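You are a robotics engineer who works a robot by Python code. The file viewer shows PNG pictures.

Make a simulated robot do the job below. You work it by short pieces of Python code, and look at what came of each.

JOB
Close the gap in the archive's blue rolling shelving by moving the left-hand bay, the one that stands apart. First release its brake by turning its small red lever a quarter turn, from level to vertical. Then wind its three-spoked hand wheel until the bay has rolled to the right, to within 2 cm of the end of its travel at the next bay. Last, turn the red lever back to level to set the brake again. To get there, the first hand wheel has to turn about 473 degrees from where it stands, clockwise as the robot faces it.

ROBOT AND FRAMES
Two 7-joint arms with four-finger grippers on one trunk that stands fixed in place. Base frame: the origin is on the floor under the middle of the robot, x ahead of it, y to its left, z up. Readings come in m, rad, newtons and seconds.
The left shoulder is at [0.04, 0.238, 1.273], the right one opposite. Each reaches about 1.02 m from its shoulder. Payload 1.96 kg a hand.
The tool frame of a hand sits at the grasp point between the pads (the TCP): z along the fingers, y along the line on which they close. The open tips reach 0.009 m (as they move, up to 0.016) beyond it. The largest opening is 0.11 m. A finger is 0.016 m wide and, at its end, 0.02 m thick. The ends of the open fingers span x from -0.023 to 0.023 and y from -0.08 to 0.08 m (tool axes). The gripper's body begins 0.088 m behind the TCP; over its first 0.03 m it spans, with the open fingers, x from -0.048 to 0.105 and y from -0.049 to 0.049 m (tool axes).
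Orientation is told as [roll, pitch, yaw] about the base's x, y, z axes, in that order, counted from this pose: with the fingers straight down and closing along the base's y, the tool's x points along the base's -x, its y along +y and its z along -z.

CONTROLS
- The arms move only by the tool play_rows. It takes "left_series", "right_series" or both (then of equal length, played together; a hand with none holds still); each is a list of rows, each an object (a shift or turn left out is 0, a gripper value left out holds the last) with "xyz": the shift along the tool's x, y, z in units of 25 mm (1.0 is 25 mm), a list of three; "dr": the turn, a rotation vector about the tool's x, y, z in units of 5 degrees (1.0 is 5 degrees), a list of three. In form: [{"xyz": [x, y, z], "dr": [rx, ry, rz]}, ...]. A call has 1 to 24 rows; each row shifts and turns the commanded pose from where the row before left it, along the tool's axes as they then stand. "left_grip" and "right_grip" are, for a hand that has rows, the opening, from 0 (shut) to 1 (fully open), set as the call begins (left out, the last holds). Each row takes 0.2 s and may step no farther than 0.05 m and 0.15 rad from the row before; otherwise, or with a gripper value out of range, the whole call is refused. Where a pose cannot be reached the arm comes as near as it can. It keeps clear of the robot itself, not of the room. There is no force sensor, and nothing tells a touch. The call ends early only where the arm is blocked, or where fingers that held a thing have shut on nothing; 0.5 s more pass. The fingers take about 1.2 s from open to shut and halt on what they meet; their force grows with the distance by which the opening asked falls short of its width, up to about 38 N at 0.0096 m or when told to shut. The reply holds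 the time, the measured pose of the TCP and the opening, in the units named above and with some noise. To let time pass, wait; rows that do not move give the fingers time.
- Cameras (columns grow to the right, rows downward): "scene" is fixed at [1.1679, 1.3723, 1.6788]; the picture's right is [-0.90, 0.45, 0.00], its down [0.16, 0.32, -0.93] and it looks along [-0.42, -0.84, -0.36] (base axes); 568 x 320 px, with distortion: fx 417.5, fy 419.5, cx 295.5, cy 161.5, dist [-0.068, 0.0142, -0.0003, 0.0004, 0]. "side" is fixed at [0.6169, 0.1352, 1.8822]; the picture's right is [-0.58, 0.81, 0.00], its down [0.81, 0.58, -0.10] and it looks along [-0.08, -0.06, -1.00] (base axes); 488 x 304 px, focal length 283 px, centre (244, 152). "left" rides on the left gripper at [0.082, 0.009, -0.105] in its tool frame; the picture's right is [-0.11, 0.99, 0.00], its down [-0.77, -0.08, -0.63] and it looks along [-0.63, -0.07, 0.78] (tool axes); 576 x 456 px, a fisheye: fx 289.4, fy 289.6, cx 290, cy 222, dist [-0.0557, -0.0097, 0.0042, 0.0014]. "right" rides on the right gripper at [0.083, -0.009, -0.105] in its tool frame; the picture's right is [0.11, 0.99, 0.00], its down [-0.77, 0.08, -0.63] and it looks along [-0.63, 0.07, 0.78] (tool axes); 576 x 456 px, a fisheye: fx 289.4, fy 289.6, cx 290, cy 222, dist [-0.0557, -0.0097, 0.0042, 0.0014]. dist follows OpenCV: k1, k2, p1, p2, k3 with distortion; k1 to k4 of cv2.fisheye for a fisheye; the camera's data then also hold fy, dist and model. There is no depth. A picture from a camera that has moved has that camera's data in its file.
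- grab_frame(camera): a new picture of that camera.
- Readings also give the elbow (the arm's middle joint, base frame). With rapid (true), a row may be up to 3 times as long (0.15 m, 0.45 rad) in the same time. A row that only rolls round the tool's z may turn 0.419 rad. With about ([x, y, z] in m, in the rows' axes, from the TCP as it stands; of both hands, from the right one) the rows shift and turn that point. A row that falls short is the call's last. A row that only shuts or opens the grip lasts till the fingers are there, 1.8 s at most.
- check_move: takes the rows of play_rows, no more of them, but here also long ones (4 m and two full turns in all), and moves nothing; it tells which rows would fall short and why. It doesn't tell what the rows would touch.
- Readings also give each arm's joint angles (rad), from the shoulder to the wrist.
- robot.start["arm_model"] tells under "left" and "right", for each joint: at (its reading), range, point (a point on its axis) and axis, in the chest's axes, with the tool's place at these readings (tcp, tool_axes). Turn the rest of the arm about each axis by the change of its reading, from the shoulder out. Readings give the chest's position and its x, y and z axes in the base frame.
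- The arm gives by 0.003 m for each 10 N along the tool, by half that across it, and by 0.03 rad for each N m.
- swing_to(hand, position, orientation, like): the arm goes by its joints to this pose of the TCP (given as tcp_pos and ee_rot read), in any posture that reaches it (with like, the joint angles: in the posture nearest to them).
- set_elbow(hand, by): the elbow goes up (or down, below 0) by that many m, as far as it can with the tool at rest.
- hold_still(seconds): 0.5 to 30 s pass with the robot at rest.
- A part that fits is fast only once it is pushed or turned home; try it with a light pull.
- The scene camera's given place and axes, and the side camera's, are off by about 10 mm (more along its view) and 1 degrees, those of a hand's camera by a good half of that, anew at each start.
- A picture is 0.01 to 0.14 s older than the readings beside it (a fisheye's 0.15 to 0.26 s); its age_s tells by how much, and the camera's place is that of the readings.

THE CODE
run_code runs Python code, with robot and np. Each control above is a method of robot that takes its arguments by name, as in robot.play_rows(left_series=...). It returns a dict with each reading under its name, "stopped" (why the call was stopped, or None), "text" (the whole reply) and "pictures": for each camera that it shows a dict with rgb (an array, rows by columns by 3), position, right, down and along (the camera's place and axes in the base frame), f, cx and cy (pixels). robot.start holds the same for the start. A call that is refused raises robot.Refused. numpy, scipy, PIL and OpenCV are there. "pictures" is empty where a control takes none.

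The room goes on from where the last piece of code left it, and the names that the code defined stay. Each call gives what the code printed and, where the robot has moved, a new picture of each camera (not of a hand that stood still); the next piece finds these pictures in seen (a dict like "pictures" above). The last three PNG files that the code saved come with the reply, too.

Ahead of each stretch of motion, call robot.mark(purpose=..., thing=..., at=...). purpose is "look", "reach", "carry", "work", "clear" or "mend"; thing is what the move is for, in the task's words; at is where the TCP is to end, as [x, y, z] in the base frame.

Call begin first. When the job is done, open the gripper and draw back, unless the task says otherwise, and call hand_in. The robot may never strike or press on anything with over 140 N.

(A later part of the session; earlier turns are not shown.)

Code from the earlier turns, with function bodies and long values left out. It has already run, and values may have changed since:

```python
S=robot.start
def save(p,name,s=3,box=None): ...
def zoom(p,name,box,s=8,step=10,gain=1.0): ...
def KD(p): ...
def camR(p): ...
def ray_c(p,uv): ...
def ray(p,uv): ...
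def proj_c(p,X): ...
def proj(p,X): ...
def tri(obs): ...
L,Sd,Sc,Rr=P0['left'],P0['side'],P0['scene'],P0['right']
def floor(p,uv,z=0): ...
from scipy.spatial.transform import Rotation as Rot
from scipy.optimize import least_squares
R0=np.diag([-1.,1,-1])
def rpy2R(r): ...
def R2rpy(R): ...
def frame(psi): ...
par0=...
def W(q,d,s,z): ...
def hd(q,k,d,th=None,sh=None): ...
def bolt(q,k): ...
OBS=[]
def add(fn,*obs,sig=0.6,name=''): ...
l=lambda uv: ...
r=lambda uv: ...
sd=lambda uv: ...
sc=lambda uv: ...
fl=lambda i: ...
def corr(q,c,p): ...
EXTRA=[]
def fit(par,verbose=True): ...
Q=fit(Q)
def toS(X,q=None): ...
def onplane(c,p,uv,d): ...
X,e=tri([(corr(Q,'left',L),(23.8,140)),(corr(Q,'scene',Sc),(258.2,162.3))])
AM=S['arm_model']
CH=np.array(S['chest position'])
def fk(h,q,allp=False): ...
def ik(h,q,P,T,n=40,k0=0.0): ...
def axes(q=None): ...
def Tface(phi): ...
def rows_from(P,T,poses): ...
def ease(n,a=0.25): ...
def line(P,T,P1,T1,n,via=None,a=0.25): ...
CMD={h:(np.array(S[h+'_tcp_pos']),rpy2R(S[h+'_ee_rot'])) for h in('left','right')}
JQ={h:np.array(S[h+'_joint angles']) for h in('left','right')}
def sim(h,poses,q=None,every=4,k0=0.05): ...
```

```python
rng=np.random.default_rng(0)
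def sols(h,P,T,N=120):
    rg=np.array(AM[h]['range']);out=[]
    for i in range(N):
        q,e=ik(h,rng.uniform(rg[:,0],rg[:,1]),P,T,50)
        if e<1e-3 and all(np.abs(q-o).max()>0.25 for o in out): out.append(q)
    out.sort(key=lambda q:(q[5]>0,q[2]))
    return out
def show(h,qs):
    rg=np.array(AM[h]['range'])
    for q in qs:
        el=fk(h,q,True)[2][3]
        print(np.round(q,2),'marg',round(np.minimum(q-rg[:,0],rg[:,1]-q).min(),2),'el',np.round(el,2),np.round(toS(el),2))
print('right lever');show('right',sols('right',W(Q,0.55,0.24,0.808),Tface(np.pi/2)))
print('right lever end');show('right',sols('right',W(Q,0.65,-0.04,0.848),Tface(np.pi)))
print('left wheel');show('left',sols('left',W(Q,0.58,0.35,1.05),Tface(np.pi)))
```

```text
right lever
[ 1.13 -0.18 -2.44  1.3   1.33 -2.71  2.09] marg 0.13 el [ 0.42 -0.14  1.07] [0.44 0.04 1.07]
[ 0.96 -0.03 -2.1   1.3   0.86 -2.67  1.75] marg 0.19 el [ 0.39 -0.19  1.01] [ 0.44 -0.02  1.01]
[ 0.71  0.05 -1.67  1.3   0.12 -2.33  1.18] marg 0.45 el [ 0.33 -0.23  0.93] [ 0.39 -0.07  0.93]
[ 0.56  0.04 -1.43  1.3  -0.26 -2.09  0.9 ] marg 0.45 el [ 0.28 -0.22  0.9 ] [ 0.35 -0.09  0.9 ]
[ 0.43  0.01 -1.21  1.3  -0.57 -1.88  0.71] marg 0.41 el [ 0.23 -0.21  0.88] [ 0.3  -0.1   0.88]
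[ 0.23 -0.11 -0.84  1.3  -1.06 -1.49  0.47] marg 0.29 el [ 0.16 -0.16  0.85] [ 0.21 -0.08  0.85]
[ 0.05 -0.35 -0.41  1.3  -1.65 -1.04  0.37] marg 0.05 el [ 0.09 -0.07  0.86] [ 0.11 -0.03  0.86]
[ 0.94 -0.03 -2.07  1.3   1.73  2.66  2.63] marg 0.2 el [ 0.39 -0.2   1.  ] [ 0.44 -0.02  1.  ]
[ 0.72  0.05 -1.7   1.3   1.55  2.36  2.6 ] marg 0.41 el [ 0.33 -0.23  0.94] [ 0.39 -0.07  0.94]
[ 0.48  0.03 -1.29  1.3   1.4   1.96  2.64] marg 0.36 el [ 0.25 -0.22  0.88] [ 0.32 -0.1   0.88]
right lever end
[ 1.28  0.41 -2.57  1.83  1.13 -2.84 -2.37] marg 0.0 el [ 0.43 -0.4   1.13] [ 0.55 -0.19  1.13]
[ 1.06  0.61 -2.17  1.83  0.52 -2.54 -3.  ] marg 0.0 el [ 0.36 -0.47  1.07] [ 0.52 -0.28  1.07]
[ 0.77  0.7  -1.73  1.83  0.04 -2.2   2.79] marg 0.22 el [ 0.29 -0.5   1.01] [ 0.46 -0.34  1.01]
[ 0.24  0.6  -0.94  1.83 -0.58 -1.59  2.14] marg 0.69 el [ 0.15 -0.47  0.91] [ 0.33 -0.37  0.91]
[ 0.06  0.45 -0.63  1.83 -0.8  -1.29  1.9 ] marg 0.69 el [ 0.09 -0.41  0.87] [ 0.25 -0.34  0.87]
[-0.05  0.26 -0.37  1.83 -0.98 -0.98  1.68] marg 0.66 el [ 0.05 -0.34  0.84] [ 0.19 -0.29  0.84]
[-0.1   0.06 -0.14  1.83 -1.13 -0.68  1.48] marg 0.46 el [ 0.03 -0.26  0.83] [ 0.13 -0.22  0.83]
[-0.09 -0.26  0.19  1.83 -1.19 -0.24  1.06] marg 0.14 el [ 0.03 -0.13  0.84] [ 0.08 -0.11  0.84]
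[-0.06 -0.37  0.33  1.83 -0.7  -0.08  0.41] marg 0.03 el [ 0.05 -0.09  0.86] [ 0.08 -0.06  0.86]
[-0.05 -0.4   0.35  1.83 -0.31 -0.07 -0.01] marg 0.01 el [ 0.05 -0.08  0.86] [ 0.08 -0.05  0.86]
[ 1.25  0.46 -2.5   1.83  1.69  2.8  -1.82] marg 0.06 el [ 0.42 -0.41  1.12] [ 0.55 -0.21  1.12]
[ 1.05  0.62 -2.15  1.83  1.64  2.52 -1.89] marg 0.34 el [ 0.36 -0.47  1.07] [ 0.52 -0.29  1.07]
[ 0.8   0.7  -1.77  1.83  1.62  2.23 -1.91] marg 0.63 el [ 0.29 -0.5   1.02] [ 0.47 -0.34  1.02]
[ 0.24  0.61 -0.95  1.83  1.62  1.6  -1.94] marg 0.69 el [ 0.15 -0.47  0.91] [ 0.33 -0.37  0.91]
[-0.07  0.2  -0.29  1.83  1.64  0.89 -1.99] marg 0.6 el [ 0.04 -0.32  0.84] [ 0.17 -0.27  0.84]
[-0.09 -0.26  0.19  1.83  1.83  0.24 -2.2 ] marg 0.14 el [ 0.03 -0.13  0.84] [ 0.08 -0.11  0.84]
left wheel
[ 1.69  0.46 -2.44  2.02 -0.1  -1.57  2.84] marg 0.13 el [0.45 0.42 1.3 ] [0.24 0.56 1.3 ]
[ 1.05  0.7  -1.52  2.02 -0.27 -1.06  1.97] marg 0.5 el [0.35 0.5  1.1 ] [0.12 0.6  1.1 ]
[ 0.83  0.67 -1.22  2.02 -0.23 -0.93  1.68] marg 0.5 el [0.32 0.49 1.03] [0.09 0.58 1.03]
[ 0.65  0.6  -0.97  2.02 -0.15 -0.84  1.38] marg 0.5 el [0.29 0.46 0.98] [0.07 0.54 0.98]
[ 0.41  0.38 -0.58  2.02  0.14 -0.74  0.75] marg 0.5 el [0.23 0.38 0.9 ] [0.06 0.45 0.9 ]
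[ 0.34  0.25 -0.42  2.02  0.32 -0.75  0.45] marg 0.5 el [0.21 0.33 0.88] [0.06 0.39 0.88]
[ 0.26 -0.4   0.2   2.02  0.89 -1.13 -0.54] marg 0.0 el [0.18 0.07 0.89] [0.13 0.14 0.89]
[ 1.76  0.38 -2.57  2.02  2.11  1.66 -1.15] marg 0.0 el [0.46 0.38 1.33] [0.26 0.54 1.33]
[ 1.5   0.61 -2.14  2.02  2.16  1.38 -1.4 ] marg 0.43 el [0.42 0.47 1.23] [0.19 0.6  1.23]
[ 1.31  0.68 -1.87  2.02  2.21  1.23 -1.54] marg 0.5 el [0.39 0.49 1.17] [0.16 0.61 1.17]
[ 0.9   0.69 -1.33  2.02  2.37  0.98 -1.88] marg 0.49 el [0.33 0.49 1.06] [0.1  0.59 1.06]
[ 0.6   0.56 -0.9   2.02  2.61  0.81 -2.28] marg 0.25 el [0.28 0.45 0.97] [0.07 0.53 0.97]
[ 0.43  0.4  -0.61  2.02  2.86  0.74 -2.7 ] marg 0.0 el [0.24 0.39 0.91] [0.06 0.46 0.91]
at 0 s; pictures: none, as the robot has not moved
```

```python
print('left lever pre');show('left',sols('left',W(Q,0.52,0.24,0.808),Tface(-np.pi/2)))
print('left lever up');show('left',sols('left',W(Q,0.65,0.2,0.848),Tface(0)))
print('left lever end');show('left',sols('left',W(Q,0.65,-0.03,0.848),Tface(0)))
print('left lever end2');show('left',sols('left',W(Q,0.65,0.01,0.808),Tface(-np.pi/2)))
for phi in (90,-90):
    print('left phi',phi)
    T1=Tface(np.radians(phi));P1=W(Q,0.52,0.24,0.808)
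    ps=line(*CMD['left'],P1,T1,24,via=W(Q,0.35,0.25,0.95),a=0.15)
    q=sim('left',ps)
    o=robot.check_move(left_series=rows_from(*CMD['left'],ps));print({k:v for k,v in o.items() if k!='pictures'})
```

```text
left lever pre
[ 1.2   0.15 -2.57  1.66 -0.01 -2.    1.55] marg 0.0 el [0.44 0.29 1.09] [0.29 0.44 1.09]
[ 0.92  0.4  -2.05  1.66 -0.52 -1.53  1.02] marg 0.52 el [0.37 0.38 1.01] [0.18 0.5  1.01]
[ 0.72  0.46 -1.74  1.66 -0.74 -1.27  0.79] marg 0.83 el [0.31 0.41 0.96] [0.12 0.5  0.96]
[ 0.41  0.44 -1.27  1.66 -1.01 -0.88  0.5 ] marg 0.84 el [0.21 0.4  0.9 ] [0.03 0.45 0.9 ]
[ 0.05  0.19 -0.65  1.66 -1.28 -0.27  0.02] marg 0.59 el [0.09 0.3  0.84] [-0.04  0.31  0.84]
[-0.03  0.07 -0.47  1.66 -0.96 -0.07 -0.53] marg 0.47 el [0.06 0.26 0.83] [-0.05  0.26  0.83]
[-0.04  0.05 -0.43  1.66 -0.5  -0.04 -1.03] marg 0.45 el [0.05 0.25 0.83] [-0.05  0.25  0.83]
[-0.05  0.03 -0.42  1.66 -0.   -0.04 -1.54] marg 0.44 el [0.05 0.24 0.83] [-0.05  0.24  0.83]
[-0.06  0.   -0.38  1.66  0.88 -0.06 -2.44] marg 0.41 el [0.04 0.23 0.83] [-0.05  0.23  0.83]
[-0.07 -0.02 -0.35  1.66  1.13 -0.09 -2.69] marg 0.31 el [0.04 0.22 0.83] [-0.05  0.22  0.83]
[-0.1  -0.14 -0.2   1.66  1.41 -0.27 -3.  ] marg 0.0 el [0.03 0.17 0.84] [-0.04  0.17  0.84]
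[ 1.1   0.27 -2.36  1.66  1.76  1.81 -2.96] marg 0.04 el [0.42 0.33 1.06] [0.25 0.47 1.06]
[-0.02  0.09 -0.49  1.66  2.    0.09  2.73] marg 0.27 el [0.06 0.26 0.83] [-0.05  0.26  0.83]
[-0.04  0.04 -0.43  1.66  2.86  0.04  1.85] marg 0.0 el [0.05 0.24 0.83] [-0.05  0.24  0.83]
[-0.05  0.03 -0.41  1.66 -2.86  0.04  1.28] marg 0.0 el [0.05 0.24 0.83] [-0.05  0.24  0.83]
[-0.05  0.02 -0.4   1.66 -2.61  0.04  1.01] marg 0.26 el [0.05 0.23 0.83] [-0.05  0.23  0.83]
[-0.06 -0.01 -0.36  1.66 -2.14  0.08  0.5 ] marg 0.39 el [0.04 0.22 0.83] [-0.05  0.22  0.83]
[-0.09 -0.09 -0.27  1.66 -1.88  0.19  0.11] marg 0.32 el [0.03 0.19 0.83] [-0.05  0.19  0.83]
[-0.12 -0.4   0.1   1.66 -2.    0.64 -0.31] marg 0.0 el [0.03 0.07 0.86] [-0.    0.07  0.86]
left lever up
[ 1.25  0.05 -2.39  1.41 -0.09 -1.61 -0.23] marg 0.18 el [0.45 0.24 1.11] [0.32 0.4  1.11]
[ 1.07  0.18 -2.05  1.41 -0.37 -1.39 -0.54] marg 0.51 el [0.42 0.29 1.05] [0.27 0.43 1.05]
[ 0.89  0.24 -1.74  1.41 -0.59 -1.17 -0.8 ] marg 0.64 el [0.38 0.31 0.99] [0.22 0.44 0.99]
[ 0.69  0.24 -1.41  1.41 -0.79 -0.92 -1.05] marg 0.64 el [0.32 0.31 0.94] [0.17 0.42 0.94]
[ 0.48  0.17 -1.06  1.41 -0.97 -0.64 -1.33] marg 0.57 el [0.26 0.28 0.89] [0.12 0.37 0.89]
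[ 0.22 -0.1  -0.49  1.41 -0.74 -0.14 -2.32] marg 0.3 el [0.16 0.18 0.85] [0.08 0.23 0.85]
[ 0.2  -0.14 -0.44  1.41 -0.41 -0.11 -2.72] marg 0.26 el [0.16 0.16 0.85] [0.08 0.21 0.85]
[ 0.19 -0.16 -0.41  1.41 -0.16 -0.1  -3.  ] marg 0.0 el [0.15 0.16 0.85] [0.08 0.21 0.85]
[ 0.19 -0.18 -0.38  1.41  0.11 -0.1   2.99] marg 0.02 el [0.15 0.15 0.85] [0.08 0.2  0.85]
[ 0.18 -0.19 -0.36  1.41  0.36 -0.1   2.72] marg 0.21 el [0.15 0.14 0.85] [0.08 0.19 0.85]
[ 0.17 -0.22 -0.32  1.41  0.63 -0.12  2.43] marg 0.19 el [0.14 0.13 0.85] [0.08 0.18 0.85]
[ 0.14 -0.35 -0.14  1.41  1.17 -0.27  1.79] marg 0.06 el [0.13 0.08 0.87] [0.08 0.13 0.87]
[ 1.08  0.17 -2.06  1.41  1.99  1.4   1.82] marg 0.5 el [0.42 0.29 1.05] [0.27 0.43 1.05]
[ 0.83  0.24 -1.65  1.41  1.9   1.1   1.68] marg 0.65 el [0.36 0.31 0.98] [0.2  0.43 0.98]
[ 0.54  0.19 -1.15  1.41  1.84  0.72  1.52] marg 0.6 el [0.28 0.29 0.9 ] [0.13 0.38 0.9 ]
[ 0.37  0.09 -0.85  1.41  1.86  0.45  1.37] marg 0.49 el [0.22 0.25 0.87] [0.1  0.32 0.87]
[ 0.2  -0.15 -0.42  1.41  2.86  0.1   0.17] marg 0.0 el [0.15 0.16 0.85] [0.08 0.21 0.85]
[ 0.18 -0.19 -0.36  1.41 -2.86  0.1  -0.44] marg 0.0 el [0.15 0.14 0.85] [0.08 0.19 0.85]
[ 0.17 -0.23 -0.31  1.41 -2.47  0.13 -0.89] marg 0.17 el [0.14 0.13 0.86] [0.08 0.18 0.86]
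[ 0.15 -0.28 -0.24  1.41 -2.23  0.18 -1.23] marg 0.13 el [0.14 0.11 0.86] [0.08 0.16 0.86]
[ 0.13 -0.4  -0.06  1.41 -2.08  0.35 -1.62] marg 0.0 el [0.13 0.06 0.87] [0.09 0.11 0.87]
left lever end
[ 1.12 -0.37 -2.37  1.16  0.17 -1.7  -0.34] marg 0.03 el [0.4  0.06 1.08] [0.34 0.21 1.08]
[ 0.98 -0.26 -2.09  1.16 -0.13 -1.57 -0.59] marg 0.14 el [0.38 0.1  1.03] [0.31 0.24 1.03]
[ 0.72 -0.18 -1.67  1.16 -0.58 -1.27 -0.96] marg 0.22 el [0.32 0.13 0.95] [0.24 0.25 0.95]
[ 0.53 -0.19 -1.35  1.16 -0.9  -1.02 -1.18] marg 0.21 el [0.26 0.12 0.91] [0.19 0.22 0.91]
[ 0.28 -0.31 -0.91  1.16 -1.37 -0.62 -1.42] marg 0.09 el [0.17 0.08 0.88] [0.13 0.14 0.88]
[ 0.97 -0.26 -2.08  1.16  2.08  1.56  1.62] marg 0.14 el [0.38 0.1  1.02] [0.31 0.24 1.02]
[ 0.79 -0.19 -1.77  1.16  1.91  1.35  1.51] marg 0.21 el [0.34 0.12 0.97] [0.26 0.25 0.97]
[ 0.55 -0.19 -1.39  1.16  1.72  1.05  1.42] marg 0.21 el [0.27 0.12 0.91] [0.2  0.22 0.91]
[ 0.29 -0.3  -0.94  1.16  1.47  0.64  1.41] marg 0.1 el [0.18 0.08 0.88] [0.13 0.15 0.88]
left lever end2
[ 1.13 -0.39 -2.57  1.1   0.24 -1.7   1.42] marg 0.0 el [0.39 0.05 1.08] [0.34 0.21 1.08]
[ 0.9  -0.19 -2.04  1.1  -0.31 -1.46  0.98] marg 0.21 el [0.37 0.13 0.99] [0.28 0.27 0.99]
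[ 0.74 -0.13 -1.74  1.1  -0.62 -1.26  0.75] marg 0.27 el [0.33 0.15 0.95] [0.24 0.27 0.95]
[ 0.48 -0.15 -1.27  1.1  -1.09 -0.9   0.47] marg 0.25 el [0.25 0.14 0.89] [0.17 0.23 0.89]
[ 0.35 -0.21 -1.03  1.1  -1.36 -0.69  0.38] marg 0.19 el [0.2  0.12 0.88] [0.14 0.19 0.88]
[ 0.22 -0.31 -0.75  1.1  -1.76 -0.46  0.37] marg 0.09 el [0.16 0.08 0.87] [0.11 0.14 0.87]
[ 0.17 -0.38 -0.6   1.1  -2.07 -0.34  0.48] marg 0.03 el [0.13 0.06 0.88] [0.1  0.11 0.88]
[ 1.12 -0.38 -2.54  1.1   2.34  1.69 -2.77] marg 0.02 el [0.39 0.06 1.07] [0.34 0.21 1.07]
[ 0.96 -0.22 -2.16  1.1   2.07  1.53 -2.96] marg 0.05 el [0.38 0.11 1.01] [0.3  0.26 1.01]
[ 0.17 -0.37 -0.61  1.1   0.91  0.35 -2.84] marg 0.03 el [0.14 0.06 0.88] [0.1  0.11 0.88]
left phi 90
3 [ 2.08  0.7  -1.35  2.31 -1.64  1.9  -1.9 ] 0.0 elbow [0.35 0.5  1.46] d_el 0.12
7 [ 1.79  0.79 -1.53  2.51 -2.19  1.51 -1.38] 0.0374 elbow [0.37 0.53 1.35] d_el 0.12
11 [ 1.35  0.8  -1.69  2.51 -2.86  1.42 -1.07] 0.0719 elbow [0.36 0.53 1.2 ] d_el 0.11
15 [ 0.47  0.71 -1.07  2.43 -2.86  1.26 -1.31] 0.2195 elbow [0.22 0.5  0.96] d_el -0.01
19 [-0.14 -0.04 -0.25  1.93 -2.72  0.55 -2.42] 0.0 elbow [0.01 0.21 0.83] d_el -0.08
23 [-0.06  0.01 -0.38  1.66 -2.36  0.05 -2.39] 0.0 elbow [0.05 0.23 0.83] d_el -0.05
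{'stopped': None, 'text': 'left hand would fall short: row 7, 8, 9, 10, 11, 12, 13, 14, 15, 16, 17, 18, 19, 20, 21, 22, 23 (row 7: joint 4 at its end (1 is at the shoulder); short by 0.01 m and 0.035 rad; another posture of the arm reaches the last pose)', 'left hand would fall short': 'row 7, 8, 9, 10, 11, 12, 13, 14, 15, 16, 17, 18, 19, 20, 21, 22, 23 (row 7: joint 4 at its end (1 is at the shoulder); short by 0.01 m and 0.035 rad; another posture of the arm reaches the last pose)'}
left phi -90
3 [ 2.22  0.57 -1.49  2.3  -1.7   2.01 -2.18] 0.0 elbow [0.35 0.45 1.51] d_el 0.14
7 [ 2.17  0.3  -1.9   2.51 -2.22  1.78 -1.92] 0.017 elbow [0.4  0.34 1.51] d_el 0.23
11 [ 2.07 -0.19 -2.47  2.51 -2.86  1.82 -1.62] 0.0084 elbow [0.43 0.13 1.46] d_el 0.34
15 [ 1.85 -0.4  -2.57  2.31 -2.86  1.98 -1.59] 0.1459 elbow [0.43 0.05 1.36] d_el 0.38
19 [ 1.65 -0.4  -2.57  2.04 -2.86  2.06 -1.8 ] 0.2962 elbow [0.44 0.05 1.28] d_el 0.38
23 [ 1.56 -0.4  -2.57  1.89 -2.86  2.06 -1.93] 0.3743 elbow [0.44 0.05 1.24] d_el 0.38
{'stopped': None, 'text': 'left hand would fall short: row 8, 9, 10, 11, 12, 13, 14, 15, 16, 21, 22, 23, 24 (row 8: joint 4 at its end (1 is at the shoulder); short by 0.024 m and 0.087 rad; another posture of the arm reaches the last pose)', 'left hand would fall short': 'row 8, 9, 10, 11, 12, 13, 14, 15, 16, 21, 22, 23, 24 (row 8: joint 4 at its end (1 is at the shoulder); short by 0.024 m and 0.087 rad; another posture of the arm reaches the last pose)'}
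at 0 s; pictures: scene, side
```

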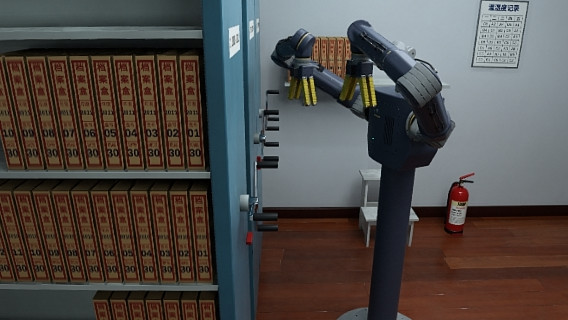

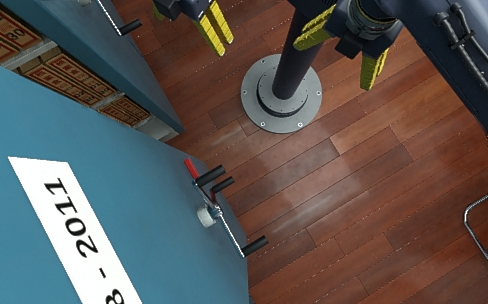

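```python
def jpath(h,q0,q1,n=10):
    p0=fk(h,q0)[0];p1=fk(h,q1)[0];d=(p1-p0)/np.linalg.norm(p1-p0)
    for s in np.linspace(0,1,n+1):
        q=q0+(q1-q0)*s;p,t,pts,_=fk(h,q,True);v=p-p0
        print(round(s,2),'tcp',np.round(toS(p),3),'z',np.round(toS(t[:,2]),2),'wr',np.round(toS(pts[5]),2),'el',np.round(toS(pts[3]),2),'dev',round(np.linalg.norm(v-d*(v@d)),3))
for dd in (0.50,0.55):
  for seed in ([0.41,0.44,-1.27,1.66,-1.01,-0.88,0.5],[0.72,0.46,-1.74,1.66,-0.74,-1.27,0.79]):
    q1,e=ik('left',seed,W(Q,dd,0.235,0.808),Tface(-np.pi/2));print(dd,q1,e)
    jpath('left',JQ['left'],q1)
kk=0.22/np.radians(473)
for k in (0,1):
  for phi in (0,-90):
    print('crank',k,phi)
    ps=[(hd(Q,k,0.58,Q['th']+a,Q['sh']-kk*a),Tface(np.radians(phi))) for a in np.radians(np.linspace(0,473,48))]
    sim('left',ps,np.array([0.69,0.4,-1.41,1.7,-0.79,-0.92,-1.05+(phi!=0)*1.57]),every=5,k0=0.02)
```

```text
73508625021567e-16
0.0 tcp [0.252 0.265 1.382] z [ 0. -0. -1.] wr [0.25 0.27 1.61] el [0.13 0.57 1.49] dev 0.0
0.1 tcp [0.319 0.235 1.336] z [ 0.02 -0.24 -0.97] wr [0.31 0.29 1.56] el [0.17 0.58 1.44] dev 0.051
0.2 tcp [0.377 0.198 1.292] z [ 0.05 -0.48 -0.88] wr [0.37 0.31 1.49] el [0.2  0.58 1.37] dev 0.1
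0.3 tcp [0.428 0.163 1.252] z [ 0.09 -0.7  -0.71] wr [0.41 0.32 1.41] el [0.21 0.58 1.31] dev 0.144
0.4 tcp [0.475 0.136 1.215] z [ 0.18 -0.85 -0.5 ] wr [0.43 0.33 1.33] el [0.22 0.58 1.24] dev 0.181
0.5 tcp [0.518 0.124 1.175] z [ 0.31 -0.91 -0.27] wr [0.45 0.33 1.24] el [0.21 0.57 1.17] dev 0.206
0.6 tcp [0.555 0.127 1.125] z [ 0.48 -0.87 -0.08] wr [0.44 0.33 1.14] el [0.19 0.56 1.1 ] dev 0.213
0.7 tcp [0.578 0.145 1.062] z [ 0.67 -0.74  0.06] wr [0.43 0.31 1.05] el [0.16 0.54 1.03] dev 0.199
0.8 tcp [0.581 0.174 0.985] z [ 0.84 -0.53  0.11] wr [0.39 0.29 0.96] el [0.12 0.51 0.98] dev 0.159
0.9 tcp [0.556 0.206 0.897] z [ 0.96 -0.27  0.08] wr [0.34 0.27 0.88] el [0.07 0.48 0.93] dev 0.093
1.0 tcp [0.5   0.235 0.808] z [ 1. -0.  0.] wr [0.27 0.24 0.81] el [0.02 0.45 0.9 ] dev 0.0
0.5 [ 0.6946  0.4756 -1.7428  1.7062 -0.7446 -1.3016  0.7787] 1.4824707443425287e-16
0.0 tcp [0.252 0.265 1.382] z [ 0. -0. -1.] wr [0.25 0.27 1.61] el [0.13 0.57 1.49] dev 0.0
0.1 tcp [0.321 0.233 1.334] z [ 0.03 -0.23 -0.97] wr [0.32 0.29 1.56] el [0.16 0.58 1.45] dev 0.052
0.2 tcp [0.38  0.195 1.287] z [ 0.05 -0.47 -0.88] wr [0.37 0.3  1.49] el [0.19 0.58 1.39] dev 0.102
0.3 tcp [0.433 0.158 1.245] z [ 0.1  -0.68 -0.72] wr [0.41 0.31 1.41] el [0.21 0.58 1.34] dev 0.149
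0.4 tcp [0.483 0.131 1.205] z [ 0.2  -0.83 -0.52] wr [0.44 0.32 1.32] el [0.22 0.58 1.28] dev 0.187
0.5 tcp [0.528 0.119 1.161] z [ 0.35 -0.89 -0.31] wr [0.45 0.32 1.23] el [0.22 0.58 1.22] dev 0.211
0.6 tcp [0.565 0.124 1.107] z [ 0.53 -0.84 -0.13] wr [0.45 0.32 1.14] el [0.21 0.57 1.16] dev 0.217
0.7 tcp [0.588 0.144 1.041] z [ 0.71 -0.7  -0.02] wr [0.42 0.3  1.05] el [0.2  0.56 1.1 ] dev 0.199
0.8 tcp [0.587 0.174 0.964] z [ 0.87 -0.49  0.03] wr [0.39 0.29 0.96] el [0.17 0.54 1.05] dev 0.156
0.9 tcp [0.558 0.207 0.883] z [ 0.97 -0.25  0.02] wr [0.34 0.26 0.88] el [0.14 0.52 1.  ] dev 0.088
1.0 tcp [0.5   0.235 0.808] z [ 1. -0.  0.] wr [0.27 0.24 0.81] el [0.1  0.5  0.96] dev 0.0
0.55 [ 0.4507  0.3897 -1.2701  1.589  -1.0004 -0.8542  0.5   ] 2.5665639118760867e-16
0.0 tcp [0.252 0.265 1.382] z [ 0. -0. -1.] wr [0.25 0.27 1.61] el [0.13 0.57 1.49] dev 0.0
0.1 tcp [0.321 0.233 1.34 ] z [ 0.03 -0.24 -0.97] wr [0.32 0.29 1.56] el [0.17 0.58 1.44] dev 0.051
0.2 tcp [0.382 0.195 1.3  ] z [ 0.05 -0.48 -0.88] wr [0.37 0.3  1.5 ] el [0.2  0.58 1.38] dev 0.1
0.3 tcp [0.438 0.16  1.264] z [ 0.1  -0.69 -0.71] wr [0.42 0.32 1.43] el [0.22 0.58 1.31] dev 0.146
0.4 tcp [0.49  0.134 1.228] z [ 0.19 -0.84 -0.5 ] wr [0.45 0.33 1.34] el [0.23 0.57 1.25] dev 0.184
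0.5 tcp [0.539 0.122 1.189] z [ 0.32 -0.9  -0.28] wr [0.47 0.33 1.25] el [0.22 0.56 1.18] dev 0.21
0.6 tcp [0.582 0.126 1.139] z [ 0.49 -0.87 -0.09] wr [0.47 0.32 1.16] el [0.21 0.55 1.11] dev 0.218
0.7 tcp [0.611 0.145 1.074] z [ 0.68 -0.73  0.04] wr [0.46 0.31 1.06] el [0.19 0.53 1.05] dev 0.203
0.8 tcp [0.62  0.173 0.994] z [ 0.85 -0.53  0.1 ] wr [0.43 0.29 0.97] el [0.15 0.5  0.99] dev 0.163
0.9 tcp [0.601 0.206 0.902] z [ 0.96 -0.27  0.07] wr [0.38 0.27 0.89] el [0.11 0.47 0.94] dev 0.094
1.0 tcp [0.55  0.235 0.808] z [ 1. -0.  0.] wr [0.32 0.24 0.81] el [0.06 0.44 0.9 ] dev 0.0
0.55 [ 0.7473  0.4091 -1.7309  1.589  -0.7275 -1.2352  0.8001] 4.0258441934561303e-16
0.0 tcp [0.252 0.265 1.382] z [ 0. -0. -1.] wr [0.25 0.27 1.61] el [0.13 0.57 1.49] dev 0.0
0.1 tcp [0.322 0.232 1.338] z [ 0.02 -0.23 -0.97] wr [0.32 0.28 1.56] el [0.17 0.57 1.45] dev 0.052
0.2 tcp [0.385 0.192 1.295] z [ 0.05 -0.47 -0.88] wr [0.37 0.3  1.5 ] el [0.19 0.58 1.4 ] dev 0.102
0.3 tcp [0.442 0.156 1.255] z [ 0.11 -0.68 -0.73] wr [0.42 0.31 1.42] el [0.21 0.58 1.34] dev 0.149
0.4 tcp [0.497 0.129 1.216] z [ 0.2  -0.82 -0.53] wr [0.45 0.32 1.34] el [0.23 0.57 1.29] dev 0.187
0.5 tcp [0.548 0.118 1.172] z [ 0.35 -0.88 -0.32] wr [0.47 0.32 1.25] el [0.23 0.57 1.23] dev 0.212
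0.6 tcp [0.592 0.123 1.117] z [ 0.53 -0.83 -0.15] wr [0.47 0.31 1.15] el [0.23 0.56 1.17] dev 0.218
0.7 tcp [0.62  0.144 1.049] z [ 0.72 -0.69 -0.04] wr [0.46 0.3  1.06] el [0.22 0.54 1.11] dev 0.2
0.8 tcp [0.625 0.174 0.97 ] z [ 0.87 -0.49  0.01] wr [0.43 0.28 0.97] el [0.2  0.53 1.06] dev 0.156
0.9 tcp [0.602 0.207 0.887] z [ 0.97 -0.25  0.01] wr [0.38 0.26 0.88] el [0.17 0.51 1.01] dev 0.088
1.0 tcp [0.55  0.235 0.808] z [ 1. -0.  0.] wr [0.32 0.24 0.81] el [0.14 0.48 0.96] dev 0.0
crank 0 0
4 [ 0.91  0.49 -1.33  2.1  -0.09 -1.27 -1.44] 0.0 elbow [0.37 0.42 1.03] d_el 0.16
9 [ 0.76  0.48 -1.39  1.91 -0.44 -1.09 -1.3 ] 0.0 elbow [0.32 0.41 0.98] d_el 0.13
14 [ 0.71  0.59 -1.37  1.76 -0.69 -0.88 -1.11] 0.0 elbow [0.3  0.46 0.99] d_el 0.09
19 [ 0.79  0.73 -1.33  1.78 -0.67 -0.74 -1.09] 0.0 elbow [0.3  0.51 1.03] d_el 0.06
24 [ 0.99  0.82 -1.35  1.96 -0.29 -0.81 -1.28] 0.0 elbow [0.32 0.54 1.1 ] d_el 0.07
29 [ 1.15  0.7  -1.34  2.16  0.11 -1.17 -1.41] 0.0 elbow [0.37 0.5  1.13] d_el 0.14
34 [ 1.11  0.37 -1.33  2.2   0.22 -1.58 -1.41] 0.0 elbow [0.42 0.37 1.09] d_el 0.24
39 [ 0.95  0.14 -1.45  2.05  0.   -1.65 -1.36] 0.0 elbow [0.4  0.27 1.02] d_el 0.26
44 [ 0.82  0.14 -1.58  1.85 -0.28 -1.5  -1.23] 0.0 elbow [0.36 0.27 0.97] d_el 0.22
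47 [ 0.78  0.22 -1.6   1.78 -0.42 -1.38 -1.15] 0.0 elbow [0.35 0.3  0.96] d_el 0.2
crank 0 -90
4 [ 0.9   0.49 -1.32  2.1  -0.09 -1.26  0.11] 0.0 elbow [0.36 0.42 1.03] d_el 0.16
9 [ 0.74  0.48 -1.37  1.91 -0.44 -1.08  0.25] 0.0 elbow [0.32 0.41 0.98] d_el 0.12
14 [ 0.69  0.58 -1.34  1.76 -0.69 -0.86  0.44] 0.0 elbow [0.29 0.46 0.98] d_el 0.08
19 [ 0.77  0.73 -1.3   1.78 -0.66 -0.72  0.45] 0.0 elbow [0.29 0.51 1.03] d_el 0.06
24 [ 0.97  0.82 -1.32  1.96 -0.28 -0.8   0.26] 0.0 elbow [0.31 0.54 1.1 ] d_el 0.07
29 [ 1.12  0.69 -1.31  2.16  0.12 -1.16  0.13] 0.0 elbow [0.37 0.5  1.12] d_el 0.14
34 [ 1.08  0.36 -1.3   2.2   0.22 -1.57  0.12] 0.0 elbow [0.42 0.37 1.08] d_el 0.23
39 [ 0.92  0.14 -1.42  2.05 -0.02 -1.63  0.16] 0.0 elbow [0.4  0.27 1.01] d_el 0.25
44 [ 0.79  0.14 -1.54  1.85 -0.31 -1.46  0.29] 0.0 elbow [0.35 0.27 0.96] d_el 0.22
47 [ 0.75  0.22 -1.56  1.78 -0.44 -1.35  0.38] 0.0 elbow [0.34 0.3  0.95] d_el 0.19
crank 1 0
4 [ 0.74  0.71 -1.33  1.68 -0.83 -0.7  -0.96] 0.0 elbow [0.29 0.5  1.02] d_el 0.06
9 [ 0.87  0.84 -1.31  1.76 -0.69 -0.6  -1.03] 0.0 elbow [0.29 0.55 1.07] d_el 0.04
14 [ 1.12  0.89 -1.4   1.97 -0.21 -0.76 -1.28] 0.0 elbow [0.32 0.56 1.15] d_el 0.06
19 [ 1.23  0.71 -1.39  2.17  0.15 -1.19 -1.37] 0.0 elbow [0.38 0.5  1.16] d_el 0.14
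24 [ 1.11  0.4  -1.4   2.19  0.16 -1.55 -1.35] 0.0 elbow [0.42 0.38 1.09] d_el 0.23
29 [ 0.93  0.24 -1.51  2.02 -0.11 -1.54 -1.29] 0.0 elbow [0.39 0.31 1.01] d_el 0.23
34 [ 0.82  0.3  -1.59  1.84 -0.39 -1.35 -1.15] 0.0 elbow [0.36 0.34 0.98] d_el 0.19
39 [ 0.81  0.46 -1.57  1.79 -0.54 -1.16 -1.06] 0.0 elbow [0.34 0.4  0.99] d_el 0.15
44 [ 0.9   0.62 -1.51  1.91 -0.44 -1.06 -1.13] 0.0 elbow [0.34 0.47 1.04] d_el 0.12
47 [ 0.99  0.65 -1.46  2.03 -0.24 -1.11 -1.25] 0.0 elbow [0.35 0.48 1.07] d_el 0.13
crank 1 -90
4 [ 0.74  0.71 -1.32  1.68 -0.83 -0.7   0.61] 0.0 elbow [0.29 0.5  1.02] d_el 0.06
9 [ 0.87  0.84 -1.31  1.76 -0.69 -0.6   0.53] 0.0 elbow [0.29 0.55 1.07] d_el 0.04
14 [ 1.11  0.89 -1.39  1.97 -0.21 -0.76  0.29] 0.0 elbow [0.32 0.56 1.14] d_el 0.06
19 [ 1.22  0.71 -1.38  2.17  0.15 -1.18  0.19] 0.0 elbow [0.38 0.5  1.16] d_el 0.14
24 [ 1.1   0.39 -1.38  2.19  0.16 -1.54  0.2 ] 0.0 elbow [0.42 0.38 1.09] d_el 0.23
29 [ 0.91  0.24 -1.49  2.02 -0.12 -1.52  0.25] 0.0 elbow [0.39 0.31 1.01] d_el 0.23
34 [ 0.8   0.3  -1.56  1.84 -0.4  -1.33  0.39] 0.0 elbow [0.35 0.34 0.97] d_el 0.18
39 [ 0.79  0.46 -1.54  1.79 -0.55 -1.14  0.49] 0.0 elbow [0.33 0.4  0.98] d_el 0.14
44 [ 0.88  0.61 -1.48  1.91 -0.44 -1.04  0.41] 0.0 elbow [0.34 0.47 1.03] d_el 0.12
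47 [ 0.96  0.65 -1.43  2.03 -0.24 -1.09  0.29] 0.0 elbow [0.35 0.48 1.06] d_el 0.12
at 0 s; pictures: none, as the robot has not moved
```

```python
HP=np.array([[x,y,z] for x in(-.023,.023) for y,z in((-.08,.009),(.08,.009),(-.065,-.04),(.065,-.04))]+[[x,y,z] for x in(-.048,.03,.105) for y in(-.05,.05) for z in(-.088,-.13)]+[[x,y,z] for x in(-.04,.04) for y in(-.04,.04) for z in(-.18,-.24)])
def hpts(P,T): return P+HP@T.T
RH=hpts(*CMD['right'])
WH=np.array([hd(Q,k,d) for k in range(3) for d in(.537,.57,.61)])
from scipy.spatial.distance import cdist
def evalswing(q0,q1):
    pp=[];cr=9;cw=9;dm=0
    for s in np.linspace(0,1,21):
        p,t=fk('left',q0+(q1-q0)*s);pp.append(p);H=hpts(p,t)
        cr=min(cr,cdist(H,RH).min());cw=min(cw,cdist(H,WH).min());dm=max(dm,(H@axes()[0]).max())
    pp=np.array(pp);d=pp[-1]-pp[0];d/=np.linalg.norm(d);v=pp-pp[0]
    return np.linalg.norm(np.diff(pp,axis=0),axis=1).sum(),np.linalg.norm(v-np.outer(v@d,d),axis=1).max(),cr,cw,dm
Ppre=W(Q,0.58,0.235,0.808);res=[]
for d in (0.34,0.38,0.42):
 for s in (0.24,0.3,0.36):
  for z in (0.81,0.86,0.92):
   for tilt in (0,20):
    for seed in ([0.05,0.3,-0.8,1.8,-1.2,-0.5,0.2],[0.41,0.44,-1.27,1.66,-1.01,-0.88,0.5]):
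     T=Rot.from_rotvec(axes()[1]*np.radians(tilt)).as_matrix()@Tface(-np.pi/2)
     q1,e=ik('left',seed,W(Q,d,s,z),T,15)
     ln,dev,cr,cw,dm=evalswing(JQ['left'],q1)
     res.append((ln+np.linalg.norm(Ppre-W(Q,d,s,z)),d,s,z,tilt,dev,cr,cw,dm,q1))
res.sort(key=lambda r:r[0])
for r_ in res:
    if r_[6]>0.06 and r_[7]>0.05: print(np.round(r_[:9],3),np.round(r_[9],2))
```

```text
at 0 s; pictures: none, as the robot has not moved
```

```python
for r_ in sorted(res,key=lambda r:-min(r[6],r[7]))[:6]: print(np.round(r_[:9],3),np.round(r_[9],2))
print('rows first')
res2=[]
Tl=Tface(-np.pi/2)
for d,s,z in [(0.36,0.27,1.05),(0.38,0.25,0.95),(0.42,0.24,0.88),(0.45,0.24,0.82)]:
  for tilt in (0,20,40):
   for yaw in (0,45,90):
    T=Rot.from_rotvec(-axes()[1]*np.radians(tilt)).as_matrix()@CMD['left'][1]@Rot.from_rotvec([0,0,np.radians(yaw)]).as_matrix()
    ps=line(*CMD['left'],W(Q,d,s,z),T,8);q=JQ['left']
    for p,t in ps: q,e=ik('left',q,p,t,15,0.02)
    q1,e1=ik('left',[0.5,0.44,-1.4,1.66,-0.9,-1,0.6],W(Q,0.52,0.235,0.808),Tl,15)
    print((d,s,z,tilt,yaw),np.round(q,2),round(e,3),np.round(evalswing(q,q1),3))
```

```text
[0.915 0.34  0.36  0.92  0.    0.18  0.046 0.084 0.509] [ 0.19  0.97 -1.13  2.24 -0.95 -0.91  0.48]
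[0.974 0.34  0.36  0.86  0.    0.201 0.042 0.049 0.544] [ 0.18  0.92 -1.19  2.07 -1.14 -0.91  0.66]
[0.893 0.34  0.3   0.92  0.    0.179 0.042 0.106 0.488] [-0.14  0.69 -0.74  2.28 -0.87 -0.62 -0.03]
[0.94  0.34  0.3   0.86  0.    0.196 0.042 0.057 0.535] [ 0.17  0.81 -1.24  2.11 -1.07 -0.99  0.51]
[0.889 0.34  0.3   0.92  0.    0.18  0.042 0.092 0.502] [ 0.2   0.85 -1.22  2.28 -0.88 -1.02  0.34]
[ 1.002  0.34   0.36   0.81  20.     0.189  0.041  0.057  0.522] [ 0.25  0.93 -1.22  2.13 -0.54 -0.87  0.2 ]
rows first
(0.36, 0.27, 1.05, 0, 0) [ 1.68  0.56 -1.69  2.21 -2.08  1.77 -1.97] 0.0 [0.538 0.197 0.112 0.059 0.592]
(0.36, 0.27, 1.05, 0, 45) [ 1.74  0.55 -1.76  2.21 -2.03  1.68 -2.72] 0.0 [0.542 0.2   0.097 0.056 0.598]
(0.36, 0.27, 1.05, 0, 90) [ 2.18  0.34 -2.32  2.21 -1.6   1.   -3.  ] 0.106 [0.613 0.238 0.1   0.064 0.609]
(0.36, 0.27, 1.05, 20, 0) [ 1.66  0.63 -1.71  2.44 -2.45  1.69 -1.73] 0.0 [0.562 0.204 0.148 0.064 0.578]
(0.36, 0.27, 1.05, 20, 45) [ 1.74  0.61 -1.8   2.44 -2.41  1.58 -2.44] 0.0 [0.57  0.207 0.135 0.06  0.582]
(0.36, 0.27, 1.05, 20, 90) [ 1.98  0.53 -2.1   2.44 -2.31  1.27 -3.  ] 0.0 [0.605 0.224 0.141 0.067 0.589]
(0.36, 0.27, 1.05, 40, 0) [ 1.78  0.61 -2.03  2.51 -2.86  1.61 -1.34] 0.068 [0.614 0.229 0.188 0.079 0.565]
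(0.36, 0.27, 1.05, 40, 45) [ 1.84  0.59 -2.1   2.51 -2.86  1.55 -2.04] 0.069 [0.629 0.235 0.176 0.078 0.569]
(0.36, 0.27, 1.05, 40, 90) [ 1.94  0.53 -2.23  2.51 -2.86  1.47 -2.68] 0.072 [0.657 0.247 0.183 0.084 0.572]
(0.38, 0.25, 0.95, 0, 0) [ 1.52  0.48 -1.79  2.12 -2.24  1.66 -1.91] 0.0 [0.51  0.203 0.163 0.079 0.579]
(0.38, 0.25, 0.95, 0, 45) [ 1.59  0.46 -1.88  2.12 -2.17  1.56 -2.64] 0.0 [0.518 0.207 0.156 0.075 0.585]
(0.38, 0.25, 0.95, 0, 90) [ 2.05  0.15 -2.49  2.12 -1.7   0.74 -3.  ] 0.039 [0.648 0.269 0.162 0.086 0.597]
(0.38, 0.25, 0.95, 20, 0) [ 1.5   0.54 -1.86  2.34 -2.67  1.6  -1.64] 0.0 [0.548 0.213 0.182 0.086 0.564]
(0.38, 0.25, 0.95, 20, 45) [ 1.59  0.51 -1.96  2.34 -2.63  1.5  -2.32] 0.0 [0.563 0.219 0.18  0.082 0.569]
(0.38, 0.25, 0.95, 20, 90) [ 1.73  0.45 -2.13  2.34 -2.58  1.33 -2.94] 0.0 [0.595 0.232 0.182 0.083 0.573]
(0.38, 0.25, 0.95, 40, 0) [ 1.85  0.25 -2.48  2.51 -2.86  1.49 -0.8 ] 0.151 [0.813 0.316 0.229 0.094 0.553]
(0.38, 0.25, 0.95, 40, 45) [ 1.88  0.21 -2.53  2.51 -2.86  1.48 -1.51] 0.155 [0.84  0.327 0.235 0.094 0.555]
(0.38, 0.25, 0.95, 40, 90) [ 1.92  0.14 -2.57  2.51 -2.86  1.46 -2.2 ] 0.157 [0.87  0.339 0.225 0.094 0.557]
(0.42, 0.24, 0.88, 0, 0) [ 1.42  0.4  -1.84  1.93 -2.29  1.57 -1.95] 0.0 [0.477 0.2   0.219 0.089 0.579]
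(0.42, 0.24, 0.88, 0, 45) [ 1.49  0.37 -1.94  1.93 -2.21  1.46 -2.67] 0.0 [0.488 0.205 0.22  0.086 0.585]
(0.42, 0.24, 0.88, 0, 90) [ 1.91  0.04 -2.55  1.93 -1.67  0.65 -3.  ] 0.042 [0.64  0.274 0.218 0.092 0.594]
(0.42, 0.24, 0.88, 20, 0) [ 1.39  0.47 -1.91  2.15 -2.73  1.49 -1.65] 0.0 [0.52  0.209 0.228 0.094 0.562]
(0.42, 0.24, 0.88, 20, 45) [ 1.49  0.43 -2.02  2.15 -2.69  1.38 -2.31] 0.0 [0.54  0.217 0.231 0.086 0.567]
(0.42, 0.24, 0.88, 20, 90) [ 1.62  0.36 -2.2   2.15 -2.63  1.22 -2.91] 0.0 [0.581 0.234 0.228 0.08  0.571]
(0.42, 0.24, 0.88, 40, 0) [ 1.78  0.08 -2.57  2.33 -2.86  1.38 -0.6 ] 0.153 [0.845 0.336 0.254 0.094 0.552]
(0.42, 0.24, 0.88, 40, 45) [ 1.79  0.07 -2.57  2.33 -2.86  1.37 -1.36] 0.149 [0.846 0.336 0.261 0.094 0.554]
(0.42, 0.24, 0.88, 40, 90) [ 1.79  0.06 -2.57  2.33 -2.86  1.37 -2.14] 0.148 [0.847 0.336 0.251 0.094 0.557]
(0.45, 0.24, 0.82, 0, 0) [ 1.33  0.34 -1.87  1.76 -2.31  1.49 -2.01] 0.0 [0.455 0.195 0.277 0.08  0.581]
(0.45, 0.24, 0.82, 0, 45) [ 1.41  0.32 -1.97  1.76 -2.22  1.38 -2.72] 0.0 [0.468 0.202 0.282 0.078 0.587]
(0.45, 0.24, 0.82, 0, 90) [ 1.79 -0.01 -2.57  1.76 -1.62  0.63 -3.  ] 0.066 [0.608 0.264 0.271 0.089 0.592]
(0.45, 0.24, 0.82, 20, 0) [ 1.3   0.43 -1.92  1.98 -2.75  1.38 -1.68] 0.0 [0.498 0.208 0.281 0.094 0.562]
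(0.45, 0.24, 0.82, 20, 45) [ 1.4   0.39 -2.05  1.98 -2.7   1.28 -2.33] 0.0 [0.522 0.218 0.285 0.094 0.566]
(0.45, 0.24, 0.82, 20, 90) [ 1.53  0.3  -2.24  1.98 -2.65  1.11 -2.91] 0.0 [0.569 0.237 0.281 0.092 0.57 ]
(0.45, 0.24, 0.82, 40, 0) [ 1.67  0.05 -2.57  2.14 -2.86  1.28 -0.57] 0.147 [0.811 0.327 0.296 0.094 0.55 ]
(0.45, 0.24, 0.82, 40, 45) [ 1.67  0.04 -2.57  2.14 -2.86  1.28 -1.34] 0.146 [0.812 0.326 0.302 0.094 0.552]
(0.45, 0.24, 0.82, 40, 90) [ 1.67  0.04 -2.57  2.14 -2.86  1.28 -2.13] 0.146 [0.812 0.326 0.294 0.094 0.556]
at 0 s; pictures: none, as the robot has not moved
```

```python
Pp=W(Q,0.53,0.235,0.808)
q1,e1=ik('left',[0.45,0.44,-1.3,1.66,-0.95,-0.9,0.55],Pp,Tl,15)
def Tdir(yaw,pit,phi):
    n,u,z=axes()
    return Rot.from_rotvec(z*np.radians(yaw)).as_matrix()@Rot.from_rotvec(u*np.radians(pit)).as_matrix()@Tface(np.radians(phi))
res2=[]
import time;t0=time.time()
for d,s,z in [(0.45,0.22,1.0),(0.46,0.18,0.95),(0.47,0.22,0.9)]:
  for yaw in (-30,-50,-70):
   for pit in (10,25,40):
    for phi in (180,-135,-90,-60):
      T=Tdir(yaw,pit,phi)
      ps=line(*CMD['left'],W(Q,d,s,z),T,6,a=0.01);q=JQ['left'];em=0;cr=9;q4=0
      for p,t in ps:
          q,e=ik('left',q,p,t,5,0.0);em=max(em,e);cr=min(cr,cdist(hpts(p,t),RH).min());q4=max(q4,q[3])
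      if em<0.003:
          ev=evalswing(q,q1)
          res2.append((ev[0]+np.linalg.norm(ps[-1][0]-CMD['left'][0]),(d,s,z,yaw,pit,phi),q,ev,cr,q4))
res2.sort(key=lambda r:r[0])
for r_ in res2[:20]: print(round(r_[0],3),r_[1],np.round(r_[2],2),np.round(r_[3],3),round(r_[4],3),round(r_[5],2))
print(time.time()-t0)
```

```text
0.661 (0.47, 0.22, 0.9, -50, 10, -60) [ 0.48  0.65 -0.96  1.84 -1.43  0.49 -0.18] [0.129 0.029 0.361 0.034 0.552] 0.085 2.08
0.665 (0.45, 0.22, 1.0, -50, 10, -60) [ 0.61  0.75 -0.98  2.08 -1.76  0.47  0.34] [0.232 0.042 0.261 0.037 0.557] 0.087 2.08
0.67 (0.45, 0.22, 1.0, -70, 10, -90) [ 0.84  0.74 -1.17  1.86 -1.04  0.77  0.05] [0.237 0.046 0.261 0.007 0.573] 0.069 2.01
0.673 (0.45, 0.22, 1.0, -70, 10, -60) [ 0.74  0.71 -1.02  1.86 -1.2   0.87 -0.4 ] [0.24  0.049 0.261 0.01  0.571] 0.083 2.04
0.683 (0.46, 0.18, 0.95, -50, 10, -60) [ 0.48  0.61 -0.93  2.01 -1.86  0.53  0.27] [0.195 0.039 0.307 0.044 0.555] 0.08 2.08
0.683 (0.47, 0.22, 0.9, -70, 10, -90) [ 0.72  0.63 -1.15  1.61 -1.03  0.89 -0.22] [0.151 0.03  0.361 0.019 0.575] 0.055 2.03
0.683 (0.47, 0.22, 0.9, -70, 10, -60) [ 0.65  0.61 -1.04  1.61 -1.15  0.95 -0.69] [0.152 0.034 0.361 0.015 0.569] 0.072 2.06
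0.687 (0.46, 0.18, 0.95, -70, 10, -90) [ 0.75  0.64 -1.16  1.79 -1.13  0.75  0.04] [0.199 0.045 0.307 0.022 0.571] 0.052 2.02
0.69 (0.46, 0.18, 0.95, -70, 10, -60) [ 0.66  0.6  -1.03  1.79 -1.28  0.85 -0.43] [0.202 0.048 0.307 0.015 0.569] 0.067 2.06
0.693 (0.45, 0.22, 1.0, -70, 25, -90) [ 0.87  0.71 -1.08  1.94 -1.57  0.97  0.48] [0.26  0.067 0.267 0.016 0.572] 0.064 2.03
0.695 (0.45, 0.22, 1.0, -70, 25, -60) [ 0.81  0.69 -1.    1.94 -1.62  1.03 -0.05] [0.262 0.069 0.26  0.015 0.578] 0.071 2.06
0.699 (0.47, 0.22, 0.9, -70, 25, -90) [ 0.74  0.63 -1.08  1.73 -1.54  0.97  0.23] [0.168 0.056 0.367 0.019 0.573] 0.052 2.05
0.701 (0.47, 0.22, 0.9, -70, 25, -60) [ 0.72  0.62 -1.04  1.73 -1.58  1.   -0.3 ] [0.169 0.057 0.348 0.018 0.574] 0.062 2.08
0.707 (0.45, 0.22, 1.0, -50, 25, -60) [ 0.63  0.68 -0.85  2.15 -2.18  0.95  0.55] [0.273 0.068 0.262 0.037 0.563] 0.087 2.15
0.712 (0.46, 0.18, 0.95, -70, 25, -90) [ 0.77  0.61 -1.07  1.88 -1.69  0.95  0.48] [0.225 0.063 0.308 0.024 0.568] 0.045 2.04
0.714 (0.46, 0.18, 0.95, -70, 25, -60) [ 0.74  0.6  -1.02  1.88 -1.72  1.   -0.05] [0.226 0.064 0.284 0.021 0.574] 0.058 2.08
0.717 (0.47, 0.22, 0.9, -50, 25, -60) [ 0.51  0.61 -0.88  1.94 -2.08  0.82  0.3 ] [0.185 0.061 0.345 0.025 0.559] 0.072 2.1
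0.732 (0.45, 0.22, 1.0, -70, 40, -60) [ 0.89  0.63 -0.99  1.99 -1.96  1.32  0.13] [0.299 0.092 0.234 0.02  0.581] 0.059 2.08
0.734 (0.45, 0.22, 1.0, -70, 40, -90) [ 0.87  0.62 -0.95  1.99 -1.99  1.36  0.64] [0.301 0.093 0.249 0.027 0.576] 0.057 2.06
0.735 (0.46, 0.18, 0.95, -50, 25, -60) [ 0.53  0.56 -0.86  2.09 -2.3   0.96  0.5 ] [0.248 0.061 0.281 0.063 0.56 ] 0.068 2.12
0.9293844699859619
at 0 s; pictures: none, as the robot has not moved
```

```python
for cand in [(0.41,0.23,0.98,-55,10,-60),(0.42,0.23,0.93,-55,10,-60),(0.43,0.23,0.90,-50,10,-60),(0.42,0.23,0.93,-50,10,-45)]:
    d,s,z,yaw,pit,phi=cand
    ps=line(*CMD['left'],W(Q,d,s,z),Tdir(yaw,pit,phi),20,a=0.2);q=JQ['left'];cr=9;cw=9
    for p,t in ps:
        q,e=ik('left',q,p,t,5,0.0);cr=min(cr,cdist(hpts(p,t),RH).min());cw=min(cw,cdist(hpts(p,t),WH).min())
    rw=rows_from(*CMD['left'],ps)
    print(cand,np.round(q,2),round(cr,3),round(cw,3),np.round(evalswing(q,q1),3),max(np.linalg.norm(r_['xyz']) for r_ in rw)*.025,max(np.linalg.norm(r_['dr']) for r_ in rw)*np.radians(5))
    print(robot.check_move(left_series=rw)['text'])
```

```text
(0.41, 0.23, 0.98, -55, 10, -60) [ 0.56  0.83 -0.99  2.08 -1.43  0.5  -0.03] 0.091 0.078 [0.228 0.038 0.282 0.061 0.546] 0.02711631602851198 0.17732774411536992
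every row is in reach
(0.42, 0.23, 0.93, -55, 10, -60) [ 0.48  0.76 -0.95  1.97 -1.35  0.56 -0.24] 0.092 0.078 [0.177 0.028 0.331 0.062 0.543] 0.030248567106477494 0.17732774411536992
every row is in reach
(0.43, 0.23, 0.9, -50, 10, -60) [ 0.41  0.72 -0.93  1.93 -1.42  0.48 -0.2 ] 0.093 0.076 [0.147 0.023 0.36  0.068 0.541] 0.032218746934541374 0.18147513655197808
every row is in reach
(0.42, 0.23, 0.93, -50, 10, -45) [ 0.41  0.75 -0.89  2.02 -1.55  0.49 -0.3 ] 0.092 0.093 [0.18  0.031 0.325 0.068 0.542] 0.030248567106477497 0.16906299299916508
every row is in reach
at 0 s; pictures: scene, side
```

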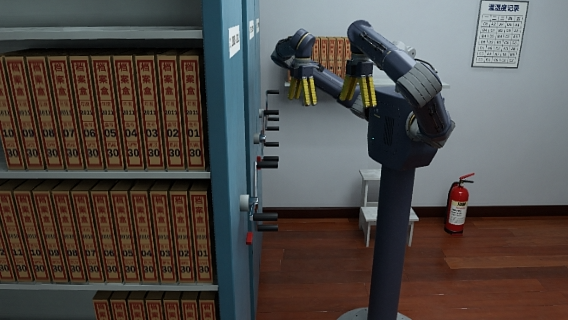

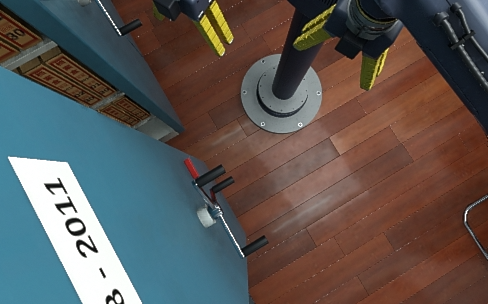

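```python
LOG=[]
def report(o):
    LOG.append(o);JQ['left']=np.array(o['left_joint angles'])
    P=np.array(o['left_tcp_pos']);T=rpy2R(o['left_ee_rot'])
    print('t',o['time_s'],'stopped',o['stopped'],'tcpS',toS(P),'err',toS(P-CMD['left'][0]),'roterr',toS(Rot.from_matrix(T@CMD['left'][1].T).as_rotvec()),'grip',o['left_grip_width'],'q',JQ['left'],'elS',toS(np.array(o['left_elbow'])))
def play(poses,grip=None):
    rw=rows_from(*CMD['left'],poses)
    kw={} if grip is None else {'left_grip':float(grip)}
    o=robot.play_rows(left_series=rw,**kw);CMD['left']=poses[-1];report(o)
    if o['stopped']: print(o['text'])
    return o
lst=lambda p:[float(v) for v in p]
robot.mark(purpose='reach',thing='red brake lever of the left-hand bay',at=lst(W(Q,0.65,0.235,0.808)))
ps=line(*CMD['left'],W(Q,0.42,0.23,0.93),Tdir(-50,10,-45),24,a=0.17)
o=play(ps,0.42)
print(np.round(evalswing(JQ['left'],q1),3));jpath('left',JQ['left'],q1,5)
```

```text
t 5.3 stopped None tcpS [0.4201 0.2282 0.9298] err [ 0.0001 -0.0018 -0.0002] roterr [-0.0011 -0.0003 -0.0036] grip 0.0468 q [ 0.412  0.749 -0.902  2.016 -1.539  0.485 -0.302] elS [-0.0329  0.5558  0.9685]
[0.18  0.031 0.325 0.067 0.542]
0.0 tcp [0.42  0.229 0.93 ] z [ 0.63 -0.76 -0.17] wr [0.28 0.4  0.97] el [-0.03  0.56  0.97] dev 0.0
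0.2 tcp [0.459 0.223 0.917] z [ 0.75 -0.65 -0.07] wr [0.29 0.37 0.93] el [-0.02  0.54  0.95] dev 0.021
0.4 tcp [0.491 0.223 0.896] z [ 0.86 -0.52 -0.01] wr [0.3  0.34 0.9 ] el [0.   0.52 0.94] dev 0.031
0.6 tcp [0.514 0.226 0.869] z [ 0.94 -0.35  0.01] wr [0.3  0.31 0.87] el [0.02 0.5  0.92] dev 0.029
0.8 tcp [0.527 0.231 0.838] z [ 0.98 -0.18  0.01] wr [0.3  0.27 0.84] el [0.04 0.47 0.91] dev 0.018
1.0 tcp [0.53  0.235 0.808] z [ 1. -0.  0.] wr [0.3  0.24 0.81] el [0.05 0.45 0.9 ] dev 0.0
at 5 s; pictures: scene, left, side
```

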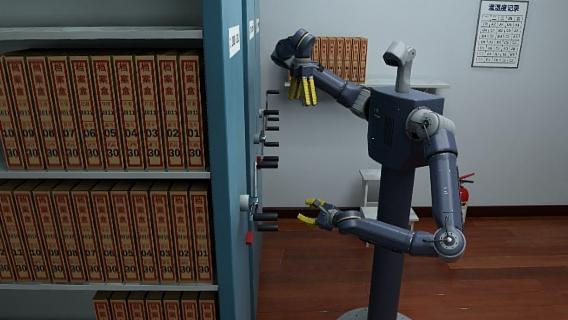

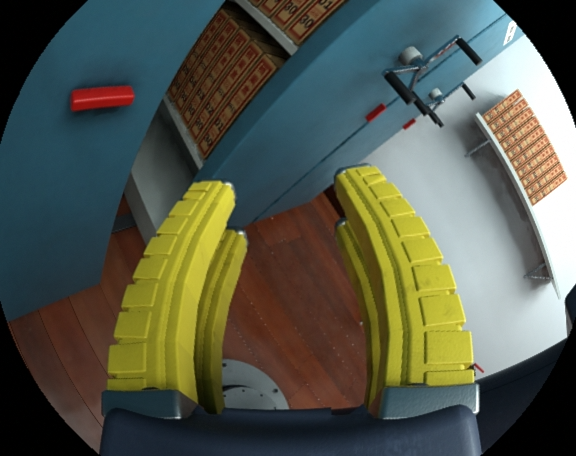

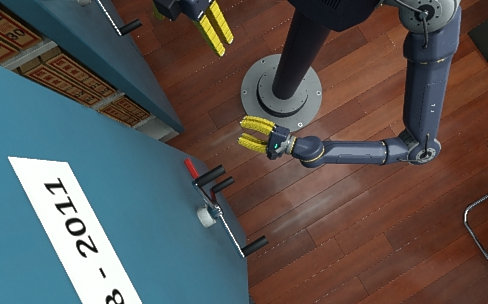

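```python
P1=dict(seen)
o=robot.swing_to(hand='left',position=lst(Pp),orientation=lst(R2rpy(Tl)),like=lst(q1))
CMD['left']=(Pp,Tl);report(o)
def grab(c):
    o=robot.grab_frame(camera=c);return o['pictures'][c]
P2={c:grab(c) for c in('left','side','scene','right')}
save(P2['left'],'a.png',2.5)
zoom(P1['left'],'b.png',(55,65,150,130),12,gain=1.3)
zoom(P1['left'],'c.png',(340,10,520,160),7,gain=1.3)
```

```text
t 7.9 stopped None tcpS [0.5293 0.2342 0.8082] err [-0.0007 -0.0008  0.0002] roterr [-0.001   0.0038 -0.0001] grip 0.0468 q [ 0.419  0.417 -1.265  1.641 -0.998 -0.866  0.482] elS [0.0413 0.4472 0.8969]
at 8 s; pictures: scene, left, side, a.png, b.png, c.png
```

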